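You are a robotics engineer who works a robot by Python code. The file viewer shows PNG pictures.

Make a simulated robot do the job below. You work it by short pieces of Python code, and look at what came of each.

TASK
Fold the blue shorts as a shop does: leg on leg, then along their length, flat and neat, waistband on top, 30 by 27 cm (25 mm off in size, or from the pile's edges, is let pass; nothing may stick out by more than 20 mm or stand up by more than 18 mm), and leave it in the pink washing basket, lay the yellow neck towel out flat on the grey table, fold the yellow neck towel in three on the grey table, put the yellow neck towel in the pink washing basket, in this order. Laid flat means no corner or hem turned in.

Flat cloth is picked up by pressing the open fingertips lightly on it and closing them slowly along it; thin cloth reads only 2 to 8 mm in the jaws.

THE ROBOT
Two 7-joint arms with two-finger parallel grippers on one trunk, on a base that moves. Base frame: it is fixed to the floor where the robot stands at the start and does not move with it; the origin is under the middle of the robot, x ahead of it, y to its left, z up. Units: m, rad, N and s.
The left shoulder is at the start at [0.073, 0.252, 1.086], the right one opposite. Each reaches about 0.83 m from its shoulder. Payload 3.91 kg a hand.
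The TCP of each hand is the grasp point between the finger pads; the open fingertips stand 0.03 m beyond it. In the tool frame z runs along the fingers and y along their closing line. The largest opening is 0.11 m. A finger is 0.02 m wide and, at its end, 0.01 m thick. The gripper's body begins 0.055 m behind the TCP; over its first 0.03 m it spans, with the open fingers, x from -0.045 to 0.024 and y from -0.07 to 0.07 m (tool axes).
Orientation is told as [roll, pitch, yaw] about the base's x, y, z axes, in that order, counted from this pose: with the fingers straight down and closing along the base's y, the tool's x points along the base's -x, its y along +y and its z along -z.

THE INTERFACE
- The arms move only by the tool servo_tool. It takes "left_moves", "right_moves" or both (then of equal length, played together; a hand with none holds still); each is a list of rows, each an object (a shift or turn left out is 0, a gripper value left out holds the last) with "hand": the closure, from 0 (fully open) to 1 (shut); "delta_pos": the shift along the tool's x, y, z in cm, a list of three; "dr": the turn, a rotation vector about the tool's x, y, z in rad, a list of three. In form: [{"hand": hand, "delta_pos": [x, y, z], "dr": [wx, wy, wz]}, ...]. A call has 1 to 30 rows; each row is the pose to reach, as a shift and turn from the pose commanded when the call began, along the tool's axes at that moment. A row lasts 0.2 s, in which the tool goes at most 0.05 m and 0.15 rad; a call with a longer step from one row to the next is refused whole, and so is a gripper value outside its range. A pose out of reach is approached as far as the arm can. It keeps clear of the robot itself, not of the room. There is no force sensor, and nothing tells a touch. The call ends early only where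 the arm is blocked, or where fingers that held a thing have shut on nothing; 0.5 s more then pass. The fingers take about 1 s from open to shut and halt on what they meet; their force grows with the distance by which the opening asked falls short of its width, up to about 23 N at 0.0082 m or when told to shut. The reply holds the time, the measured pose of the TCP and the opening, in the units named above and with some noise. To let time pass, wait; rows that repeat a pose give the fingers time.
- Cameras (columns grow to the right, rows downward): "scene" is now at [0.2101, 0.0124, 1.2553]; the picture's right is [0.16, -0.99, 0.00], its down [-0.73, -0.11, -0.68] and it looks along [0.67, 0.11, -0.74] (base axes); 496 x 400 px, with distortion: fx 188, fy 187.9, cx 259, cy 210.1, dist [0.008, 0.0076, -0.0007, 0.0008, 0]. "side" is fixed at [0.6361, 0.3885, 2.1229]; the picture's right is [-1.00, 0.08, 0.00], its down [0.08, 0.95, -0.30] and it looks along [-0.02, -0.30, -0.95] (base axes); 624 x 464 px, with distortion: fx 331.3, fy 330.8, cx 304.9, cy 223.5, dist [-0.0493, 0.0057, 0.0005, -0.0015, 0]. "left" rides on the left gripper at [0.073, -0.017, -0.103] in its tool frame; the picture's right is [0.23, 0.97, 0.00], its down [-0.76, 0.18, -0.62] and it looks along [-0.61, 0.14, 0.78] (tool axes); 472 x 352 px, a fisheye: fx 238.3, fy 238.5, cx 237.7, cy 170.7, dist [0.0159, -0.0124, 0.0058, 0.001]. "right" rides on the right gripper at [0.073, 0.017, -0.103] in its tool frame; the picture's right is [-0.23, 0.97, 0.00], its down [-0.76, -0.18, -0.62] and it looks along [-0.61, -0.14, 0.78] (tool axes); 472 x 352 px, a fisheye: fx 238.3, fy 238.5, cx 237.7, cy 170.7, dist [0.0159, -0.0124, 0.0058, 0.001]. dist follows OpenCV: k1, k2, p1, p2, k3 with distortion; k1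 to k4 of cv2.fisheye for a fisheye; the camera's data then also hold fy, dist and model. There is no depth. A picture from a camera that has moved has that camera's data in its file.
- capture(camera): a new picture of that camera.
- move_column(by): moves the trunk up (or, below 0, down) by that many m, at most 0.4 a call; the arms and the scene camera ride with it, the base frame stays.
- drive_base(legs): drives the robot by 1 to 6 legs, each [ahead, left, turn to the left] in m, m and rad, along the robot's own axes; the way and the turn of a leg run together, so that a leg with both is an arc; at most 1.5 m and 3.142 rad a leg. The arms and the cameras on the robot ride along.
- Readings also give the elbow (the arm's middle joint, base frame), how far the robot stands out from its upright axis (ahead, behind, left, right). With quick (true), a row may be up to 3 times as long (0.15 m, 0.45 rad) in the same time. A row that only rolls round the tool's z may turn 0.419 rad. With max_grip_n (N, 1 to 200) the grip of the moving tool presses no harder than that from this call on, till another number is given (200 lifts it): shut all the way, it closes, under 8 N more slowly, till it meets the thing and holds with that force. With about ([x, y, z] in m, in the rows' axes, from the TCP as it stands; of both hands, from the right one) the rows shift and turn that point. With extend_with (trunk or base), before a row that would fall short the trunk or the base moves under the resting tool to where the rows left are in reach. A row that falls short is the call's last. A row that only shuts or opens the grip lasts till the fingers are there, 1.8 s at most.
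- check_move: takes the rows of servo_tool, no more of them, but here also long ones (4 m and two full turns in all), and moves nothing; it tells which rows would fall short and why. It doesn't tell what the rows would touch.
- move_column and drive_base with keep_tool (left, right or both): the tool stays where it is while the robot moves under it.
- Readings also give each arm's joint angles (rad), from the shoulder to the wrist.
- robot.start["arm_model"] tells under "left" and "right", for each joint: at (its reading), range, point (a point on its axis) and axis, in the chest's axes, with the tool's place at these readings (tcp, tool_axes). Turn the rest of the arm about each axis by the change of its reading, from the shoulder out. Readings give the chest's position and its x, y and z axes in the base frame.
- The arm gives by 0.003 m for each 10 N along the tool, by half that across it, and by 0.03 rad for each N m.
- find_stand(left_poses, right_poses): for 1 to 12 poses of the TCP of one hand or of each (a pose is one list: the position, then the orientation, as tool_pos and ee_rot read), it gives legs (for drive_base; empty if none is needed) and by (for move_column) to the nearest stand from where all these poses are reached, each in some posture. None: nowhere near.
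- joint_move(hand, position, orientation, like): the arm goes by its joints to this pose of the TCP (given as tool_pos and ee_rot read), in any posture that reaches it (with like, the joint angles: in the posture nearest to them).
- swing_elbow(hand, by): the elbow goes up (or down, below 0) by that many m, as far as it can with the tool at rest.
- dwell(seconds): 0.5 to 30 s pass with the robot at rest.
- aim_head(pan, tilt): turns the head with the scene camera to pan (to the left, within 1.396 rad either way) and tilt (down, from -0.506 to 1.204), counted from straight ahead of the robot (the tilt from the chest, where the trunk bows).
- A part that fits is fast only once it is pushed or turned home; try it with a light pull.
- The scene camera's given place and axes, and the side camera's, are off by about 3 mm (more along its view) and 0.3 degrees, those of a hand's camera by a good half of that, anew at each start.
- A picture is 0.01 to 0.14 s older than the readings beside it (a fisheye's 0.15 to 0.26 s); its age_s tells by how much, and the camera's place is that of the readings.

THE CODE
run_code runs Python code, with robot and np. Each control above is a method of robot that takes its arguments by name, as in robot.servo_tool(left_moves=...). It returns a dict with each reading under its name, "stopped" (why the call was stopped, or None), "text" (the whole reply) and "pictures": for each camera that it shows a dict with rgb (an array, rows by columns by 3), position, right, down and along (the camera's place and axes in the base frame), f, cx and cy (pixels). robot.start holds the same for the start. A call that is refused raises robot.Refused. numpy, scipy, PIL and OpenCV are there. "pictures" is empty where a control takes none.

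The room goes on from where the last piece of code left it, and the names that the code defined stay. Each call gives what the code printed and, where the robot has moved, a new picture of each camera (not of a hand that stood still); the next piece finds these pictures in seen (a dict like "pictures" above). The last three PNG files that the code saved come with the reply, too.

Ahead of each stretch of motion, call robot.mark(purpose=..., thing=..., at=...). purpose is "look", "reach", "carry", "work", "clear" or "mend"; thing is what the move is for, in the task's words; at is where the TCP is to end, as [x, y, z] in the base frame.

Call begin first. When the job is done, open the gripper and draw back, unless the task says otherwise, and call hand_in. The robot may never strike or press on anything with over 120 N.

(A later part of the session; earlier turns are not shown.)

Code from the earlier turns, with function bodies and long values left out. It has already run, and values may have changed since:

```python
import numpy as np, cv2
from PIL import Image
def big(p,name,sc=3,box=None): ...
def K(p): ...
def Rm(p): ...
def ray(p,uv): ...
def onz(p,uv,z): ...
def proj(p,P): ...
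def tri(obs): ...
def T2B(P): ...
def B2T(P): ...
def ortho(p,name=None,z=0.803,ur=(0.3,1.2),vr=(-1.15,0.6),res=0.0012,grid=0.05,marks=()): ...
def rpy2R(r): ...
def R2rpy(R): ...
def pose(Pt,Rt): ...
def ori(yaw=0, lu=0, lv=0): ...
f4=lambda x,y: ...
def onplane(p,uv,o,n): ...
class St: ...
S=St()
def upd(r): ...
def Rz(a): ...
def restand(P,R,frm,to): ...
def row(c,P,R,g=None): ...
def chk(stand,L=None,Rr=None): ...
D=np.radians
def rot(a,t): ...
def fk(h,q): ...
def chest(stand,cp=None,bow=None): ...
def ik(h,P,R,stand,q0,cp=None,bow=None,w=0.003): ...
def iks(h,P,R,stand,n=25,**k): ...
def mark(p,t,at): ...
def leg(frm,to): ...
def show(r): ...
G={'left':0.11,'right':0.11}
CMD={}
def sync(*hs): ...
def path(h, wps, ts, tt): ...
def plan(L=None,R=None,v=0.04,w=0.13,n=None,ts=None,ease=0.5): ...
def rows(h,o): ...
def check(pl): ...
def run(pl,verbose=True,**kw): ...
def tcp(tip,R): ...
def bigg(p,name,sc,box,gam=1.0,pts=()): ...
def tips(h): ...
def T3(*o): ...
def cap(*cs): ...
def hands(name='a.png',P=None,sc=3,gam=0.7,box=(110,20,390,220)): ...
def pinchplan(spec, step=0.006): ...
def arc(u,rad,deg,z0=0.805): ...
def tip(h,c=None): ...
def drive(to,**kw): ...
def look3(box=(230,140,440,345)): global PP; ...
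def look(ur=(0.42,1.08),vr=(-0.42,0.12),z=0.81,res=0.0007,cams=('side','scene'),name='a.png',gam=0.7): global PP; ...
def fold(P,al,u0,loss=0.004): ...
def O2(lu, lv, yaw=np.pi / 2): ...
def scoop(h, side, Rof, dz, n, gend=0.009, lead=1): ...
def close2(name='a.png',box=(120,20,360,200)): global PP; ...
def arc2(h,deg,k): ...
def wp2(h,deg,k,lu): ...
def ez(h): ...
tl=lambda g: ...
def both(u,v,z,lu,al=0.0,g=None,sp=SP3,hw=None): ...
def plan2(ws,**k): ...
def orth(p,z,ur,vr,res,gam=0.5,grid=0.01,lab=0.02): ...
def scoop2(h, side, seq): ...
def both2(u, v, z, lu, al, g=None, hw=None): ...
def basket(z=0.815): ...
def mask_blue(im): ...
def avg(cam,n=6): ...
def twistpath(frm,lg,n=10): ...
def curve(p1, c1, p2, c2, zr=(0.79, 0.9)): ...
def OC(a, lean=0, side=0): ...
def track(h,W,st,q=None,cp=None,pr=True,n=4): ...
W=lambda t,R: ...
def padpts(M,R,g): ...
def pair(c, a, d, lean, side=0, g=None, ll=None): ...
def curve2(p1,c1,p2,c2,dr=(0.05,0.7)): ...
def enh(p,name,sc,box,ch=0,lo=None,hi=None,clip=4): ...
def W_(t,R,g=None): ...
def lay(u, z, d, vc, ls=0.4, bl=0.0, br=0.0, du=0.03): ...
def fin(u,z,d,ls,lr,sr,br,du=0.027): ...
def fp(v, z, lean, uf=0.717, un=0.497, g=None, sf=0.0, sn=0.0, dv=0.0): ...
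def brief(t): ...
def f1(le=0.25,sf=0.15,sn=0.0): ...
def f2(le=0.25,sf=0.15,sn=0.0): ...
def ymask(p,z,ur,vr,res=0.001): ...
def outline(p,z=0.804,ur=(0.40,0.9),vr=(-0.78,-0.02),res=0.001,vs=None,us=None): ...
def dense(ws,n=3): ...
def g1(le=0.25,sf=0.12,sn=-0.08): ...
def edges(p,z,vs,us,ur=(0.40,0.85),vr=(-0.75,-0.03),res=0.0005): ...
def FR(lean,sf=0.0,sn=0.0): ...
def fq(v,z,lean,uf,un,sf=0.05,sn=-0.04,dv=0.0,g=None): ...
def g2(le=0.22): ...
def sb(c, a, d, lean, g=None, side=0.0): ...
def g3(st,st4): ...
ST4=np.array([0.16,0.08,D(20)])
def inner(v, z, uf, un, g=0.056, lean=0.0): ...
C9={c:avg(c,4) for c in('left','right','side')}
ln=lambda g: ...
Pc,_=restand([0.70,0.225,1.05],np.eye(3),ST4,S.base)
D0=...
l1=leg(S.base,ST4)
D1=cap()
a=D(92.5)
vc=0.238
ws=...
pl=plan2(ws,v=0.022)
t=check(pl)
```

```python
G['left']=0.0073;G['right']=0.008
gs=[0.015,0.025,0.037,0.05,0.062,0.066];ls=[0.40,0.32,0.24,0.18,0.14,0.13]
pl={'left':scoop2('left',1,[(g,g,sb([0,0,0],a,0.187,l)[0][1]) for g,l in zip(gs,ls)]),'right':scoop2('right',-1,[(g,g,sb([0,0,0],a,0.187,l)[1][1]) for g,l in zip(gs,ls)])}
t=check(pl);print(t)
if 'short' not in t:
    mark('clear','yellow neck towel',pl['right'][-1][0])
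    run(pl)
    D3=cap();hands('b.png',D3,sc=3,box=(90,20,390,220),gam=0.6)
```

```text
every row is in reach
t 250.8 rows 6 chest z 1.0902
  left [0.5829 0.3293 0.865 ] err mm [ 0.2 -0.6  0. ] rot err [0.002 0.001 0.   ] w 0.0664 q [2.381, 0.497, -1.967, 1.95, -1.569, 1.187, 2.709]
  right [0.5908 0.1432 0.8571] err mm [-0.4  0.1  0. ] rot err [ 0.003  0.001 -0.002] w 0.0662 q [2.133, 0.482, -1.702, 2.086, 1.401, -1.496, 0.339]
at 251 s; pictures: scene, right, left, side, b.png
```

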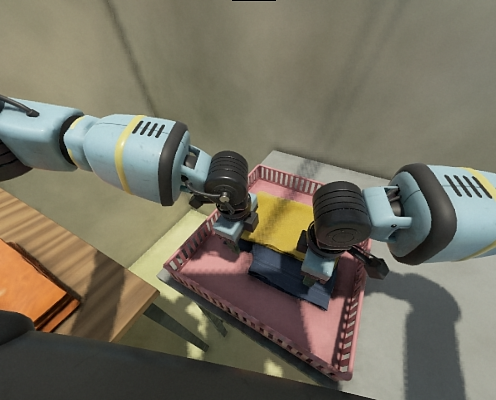

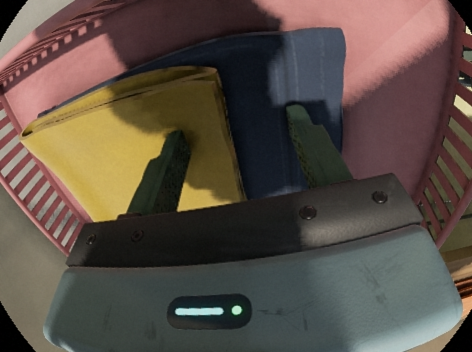

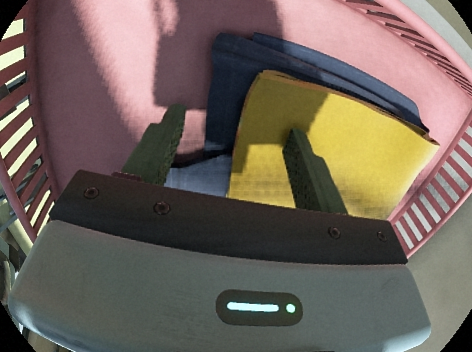

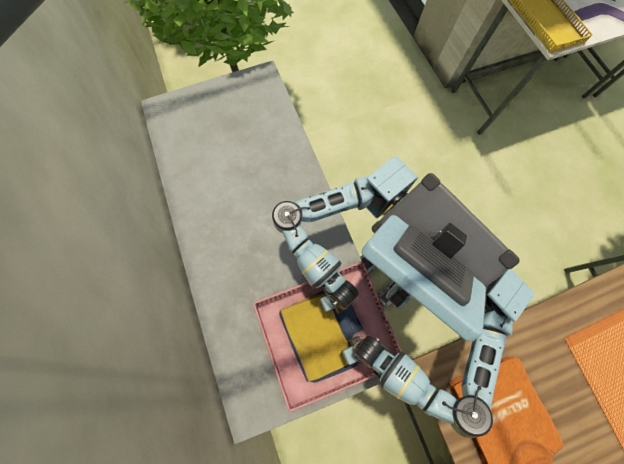

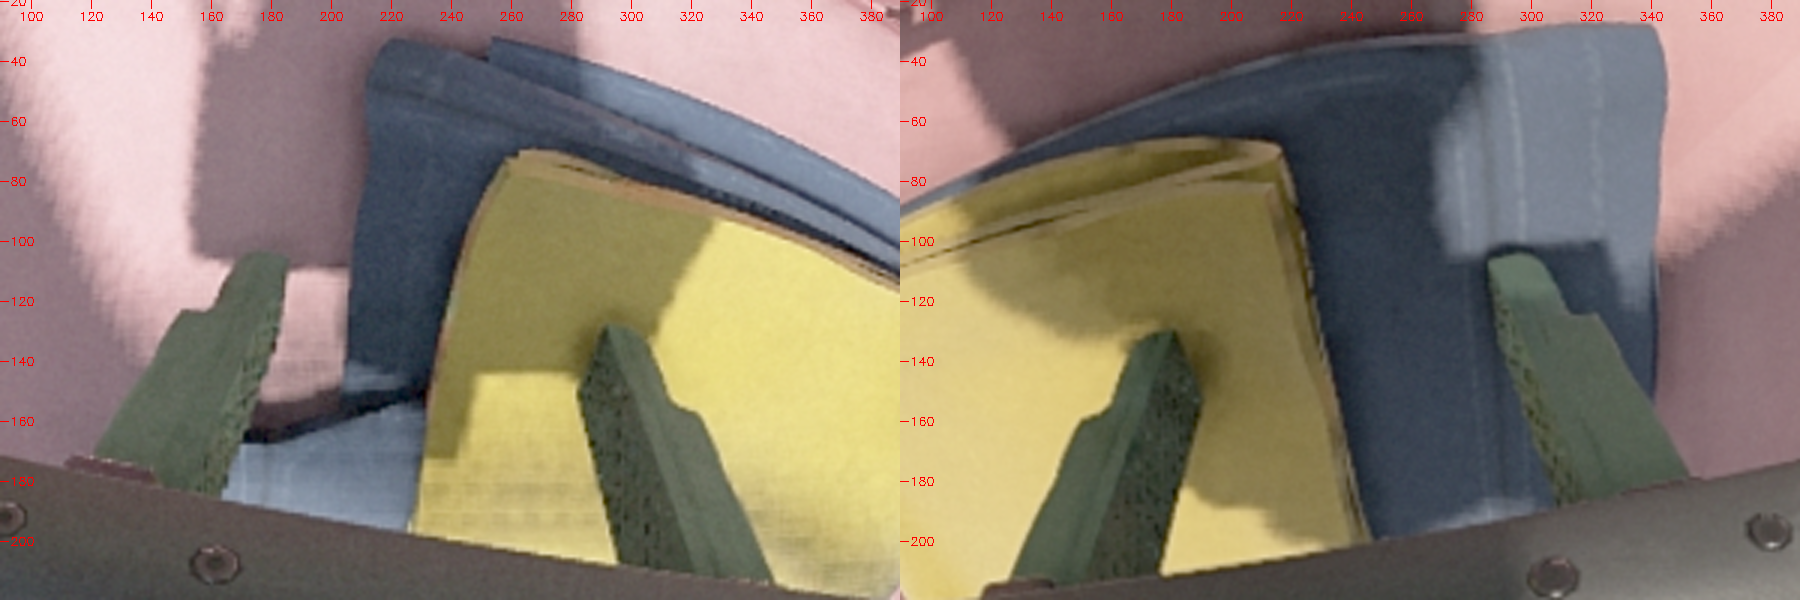

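```python
Rl,Rr_=CMD['left'][1],CMD['right'][1]
Rl2=OC(D(350),0.05);Rr2=OC(D(185),-0.05)
L=[(CMD['left'][0]+[-0.003,0,0.06],Rl,0.07),W_([0.54,0.39,1.0],Rl2,0.08)]
R_=[(CMD['right'][0]+[-0.003,0,0.06],Rr_,0.07),W_([0.57,0.04,1.0],Rr2,0.08)]
pl=plan(L=L,R=R_,v=0.035);t=check(pl);print(t,len(pl['left']))
if 'short' not in t:
    mark('clear','yellow neck towel',R_[-1][0])
    run(pl)
    D4={c:avg(c,5) for c in('left','right','scene','side')}
    ims=[]
    for c in('side','scene'):
        ortho(D4[c],'a.png',z=0.826,ur=(0.40,0.90),vr=(0.0,0.48),res=0.0007);ims.append(np.array(Image.open('a.png')))
    Image.fromarray(np.hstack(ims)).save('a.png')
    bigg(D4['scene'],'b.png',6,(200,150,380,340),0.75)
    m=ymask(D4['side'],0.83,(0.45,0.88),(0.03,0.45),0.001);c=np.argwhere(m).astype(np.float32);print('towel',cv2.minAreaRect(c),m.sum())
    print('towel u',0.88-c[:,0].max()*0.001,0.88-c[:,0].min()*0.001,'v',0.45-c[:,1].max()*0.001,0.45-c[:,1].min()*0.001)
```

```text
every row is in reach 7
t 252.8 rows 7 chest z 1.0895
  left [0.5388 0.3908 1.0305] err mm [0.2 0.5 0.5] rot err [-0.002 -0.001  0.001] w 0.0783 q [2.651, 0.724, -1.789, 1.957, -1.18, 1.52, 2.253]
  right [0.5687 0.0398 1.0304] err mm [ 0.2 -0.1  0.4] rot err [ 0.002 -0.001 -0.002] w 0.0797 q [2.426, 0.792, -1.408, 2.251, 1.936, -1.73, 0.18]
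towel ((191.1876220703125, 216.87216186523438), (195.97946166992188, 286.5223388671875), 2.602562189102173) 52973
towel u 0.58599997 0.78999996 v 0.08899996 0.37699997
at 253 s; pictures: scene, right, left, side, a.png, b.png
```

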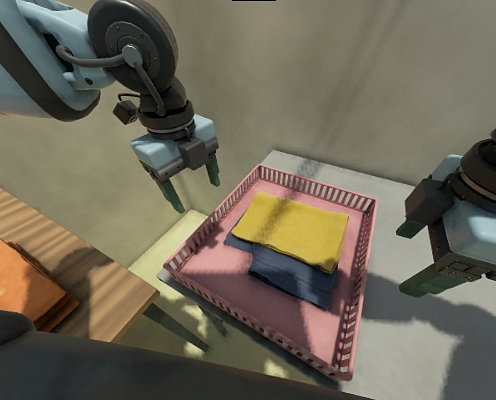

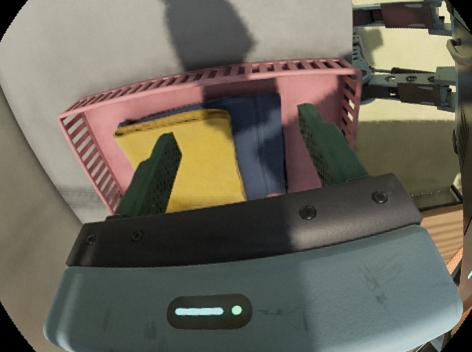

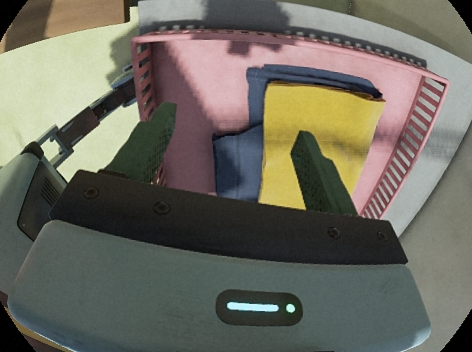

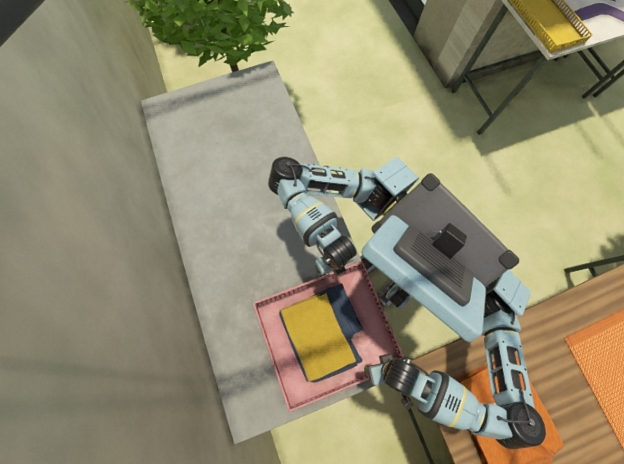

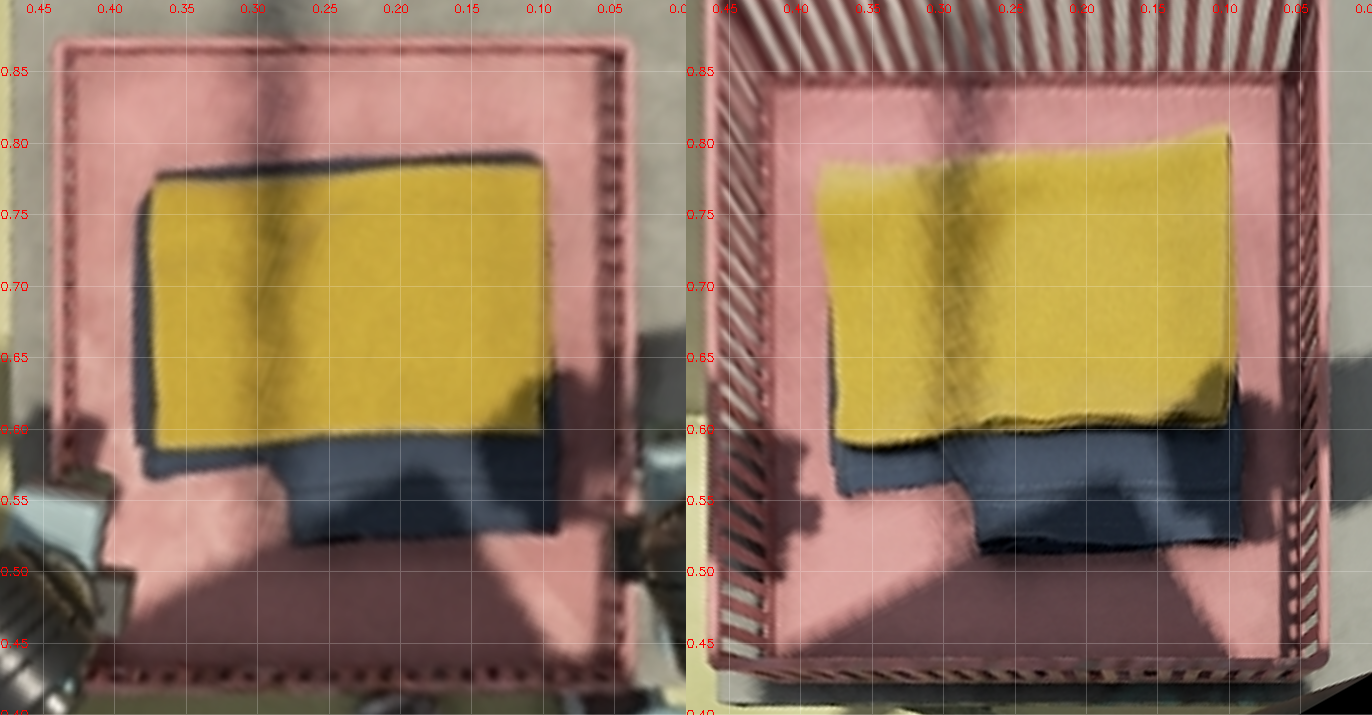

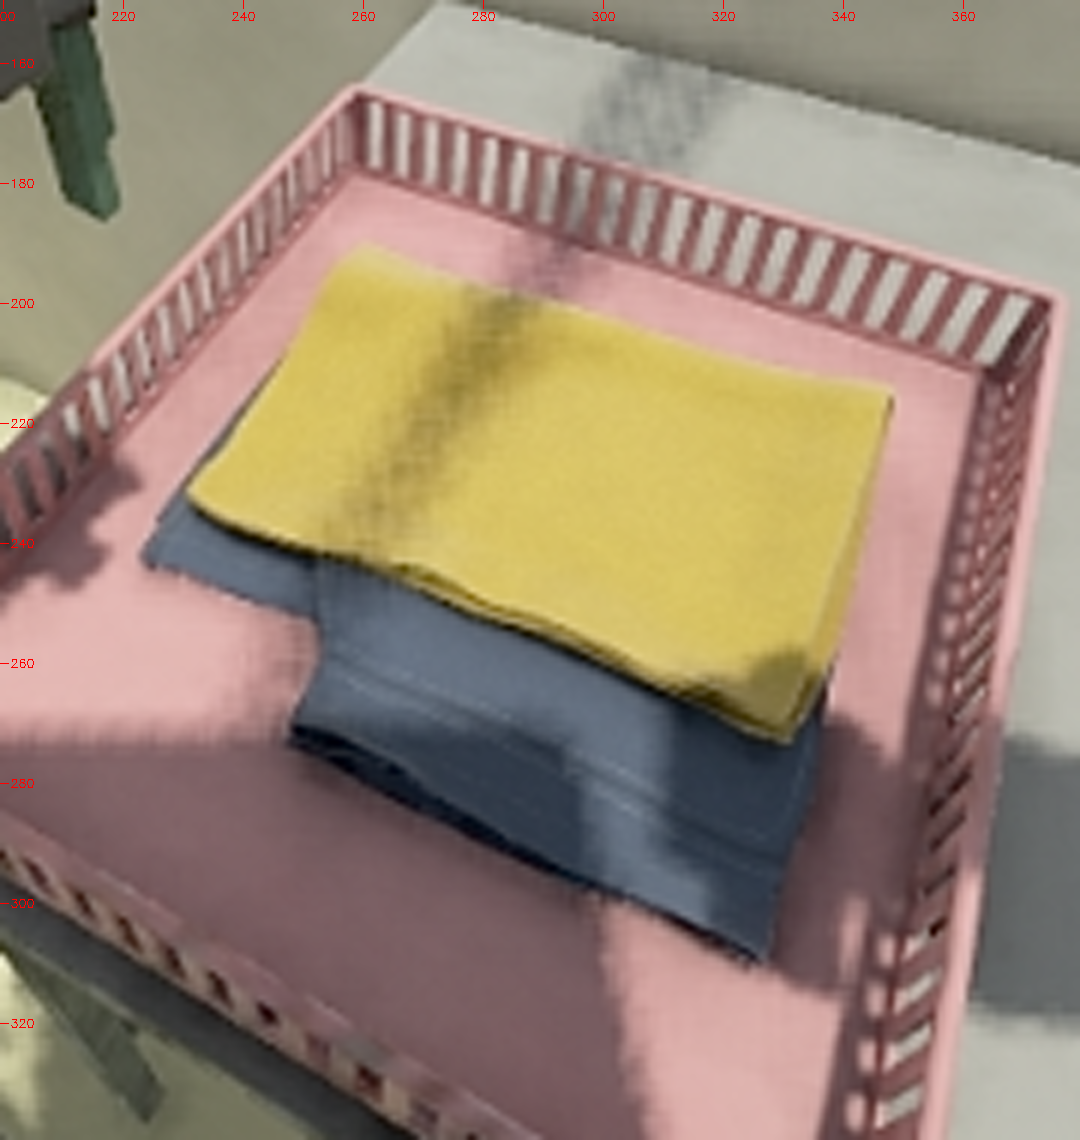

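```python
def bmask(p):
    raw=ortho(p,None,z=0.815,ur=(0.45,0.85),vr=(0.065,0.42),res=0.001,grid=0).astype(float)
    return (raw[...,2]>raw[...,0]+3)|((raw[...,0]-raw[...,2])/(raw.sum(2)+20)>0.2)
for nm,p in(('before towel',C9['side']),('before towel2',D0['side']),('now',D4['side'])):
    m=cv2.morphologyEx(bmask(p).astype(np.uint8),cv2.MORPH_OPEN,np.ones((5,5),np.uint8));n,lab,stt,_=cv2.connectedComponentsWithStats(m);c=np.argwhere(lab==1+np.argmax(stt[1:,4])).astype(np.float32)
    print(nm,np.round(cv2.minAreaRect(c)[1]),'u',round(0.85-c[:,0].max()*0.001,3),round(0.85-c[:,0].min()*0.001,3),'v',round(0.42-c[:,1].max()*0.001,3),round(0.42-c[:,1].min()*0.001,3))
s0=robot.start['pictures']['side']['rgb'].astype(float);s1=D4['side']['rgb']
Image.fromarray(np.hstack([s0,s1]).astype(np.uint8)).save('a.png')
d=np.abs(cv2.GaussianBlur(s0,(0,0),0.8)-cv2.GaussianBlur(s1,(0,0),0.8)).max(2)
Image.fromarray(cv2.resize(np.clip(d*3,0,255).astype(np.uint8),None,fx=1.6,fy=1.6)).save('b.png')
print('far right corner',T3((D4['scene'],(348,215)),(D4['right'],(116,129))))
```

```text
before towel [265. 294.] u 0.522 0.79 v 0.09 0.385
before towel2 [263. 292.] u 0.522 0.79 v 0.092 0.385
now [192. 283.] u 0.588 0.785 v 0.091 0.378
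far right corner (array([0.7889, 0.1016, 0.8368]), [0.0059, 0.0059])
at 253 s; pictures: a.png, b.png
```

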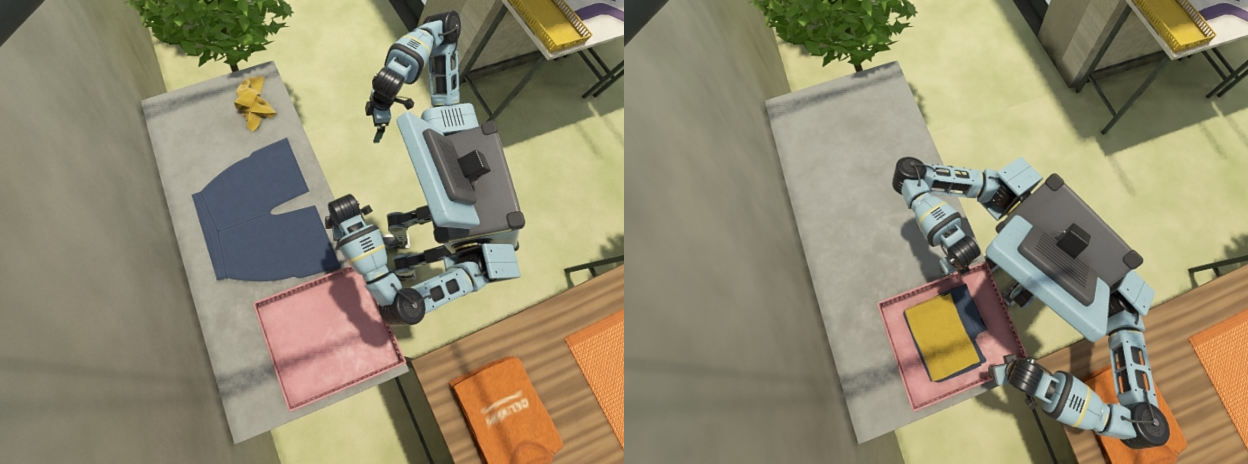

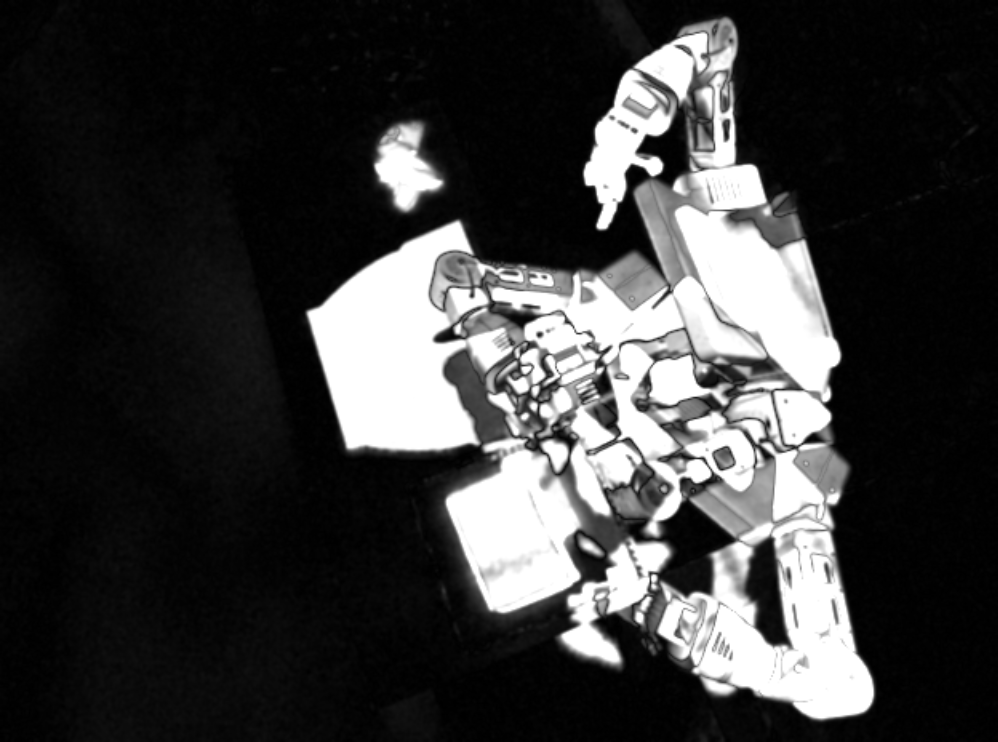

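Request:
hand_in()

```text
Handed in.
```

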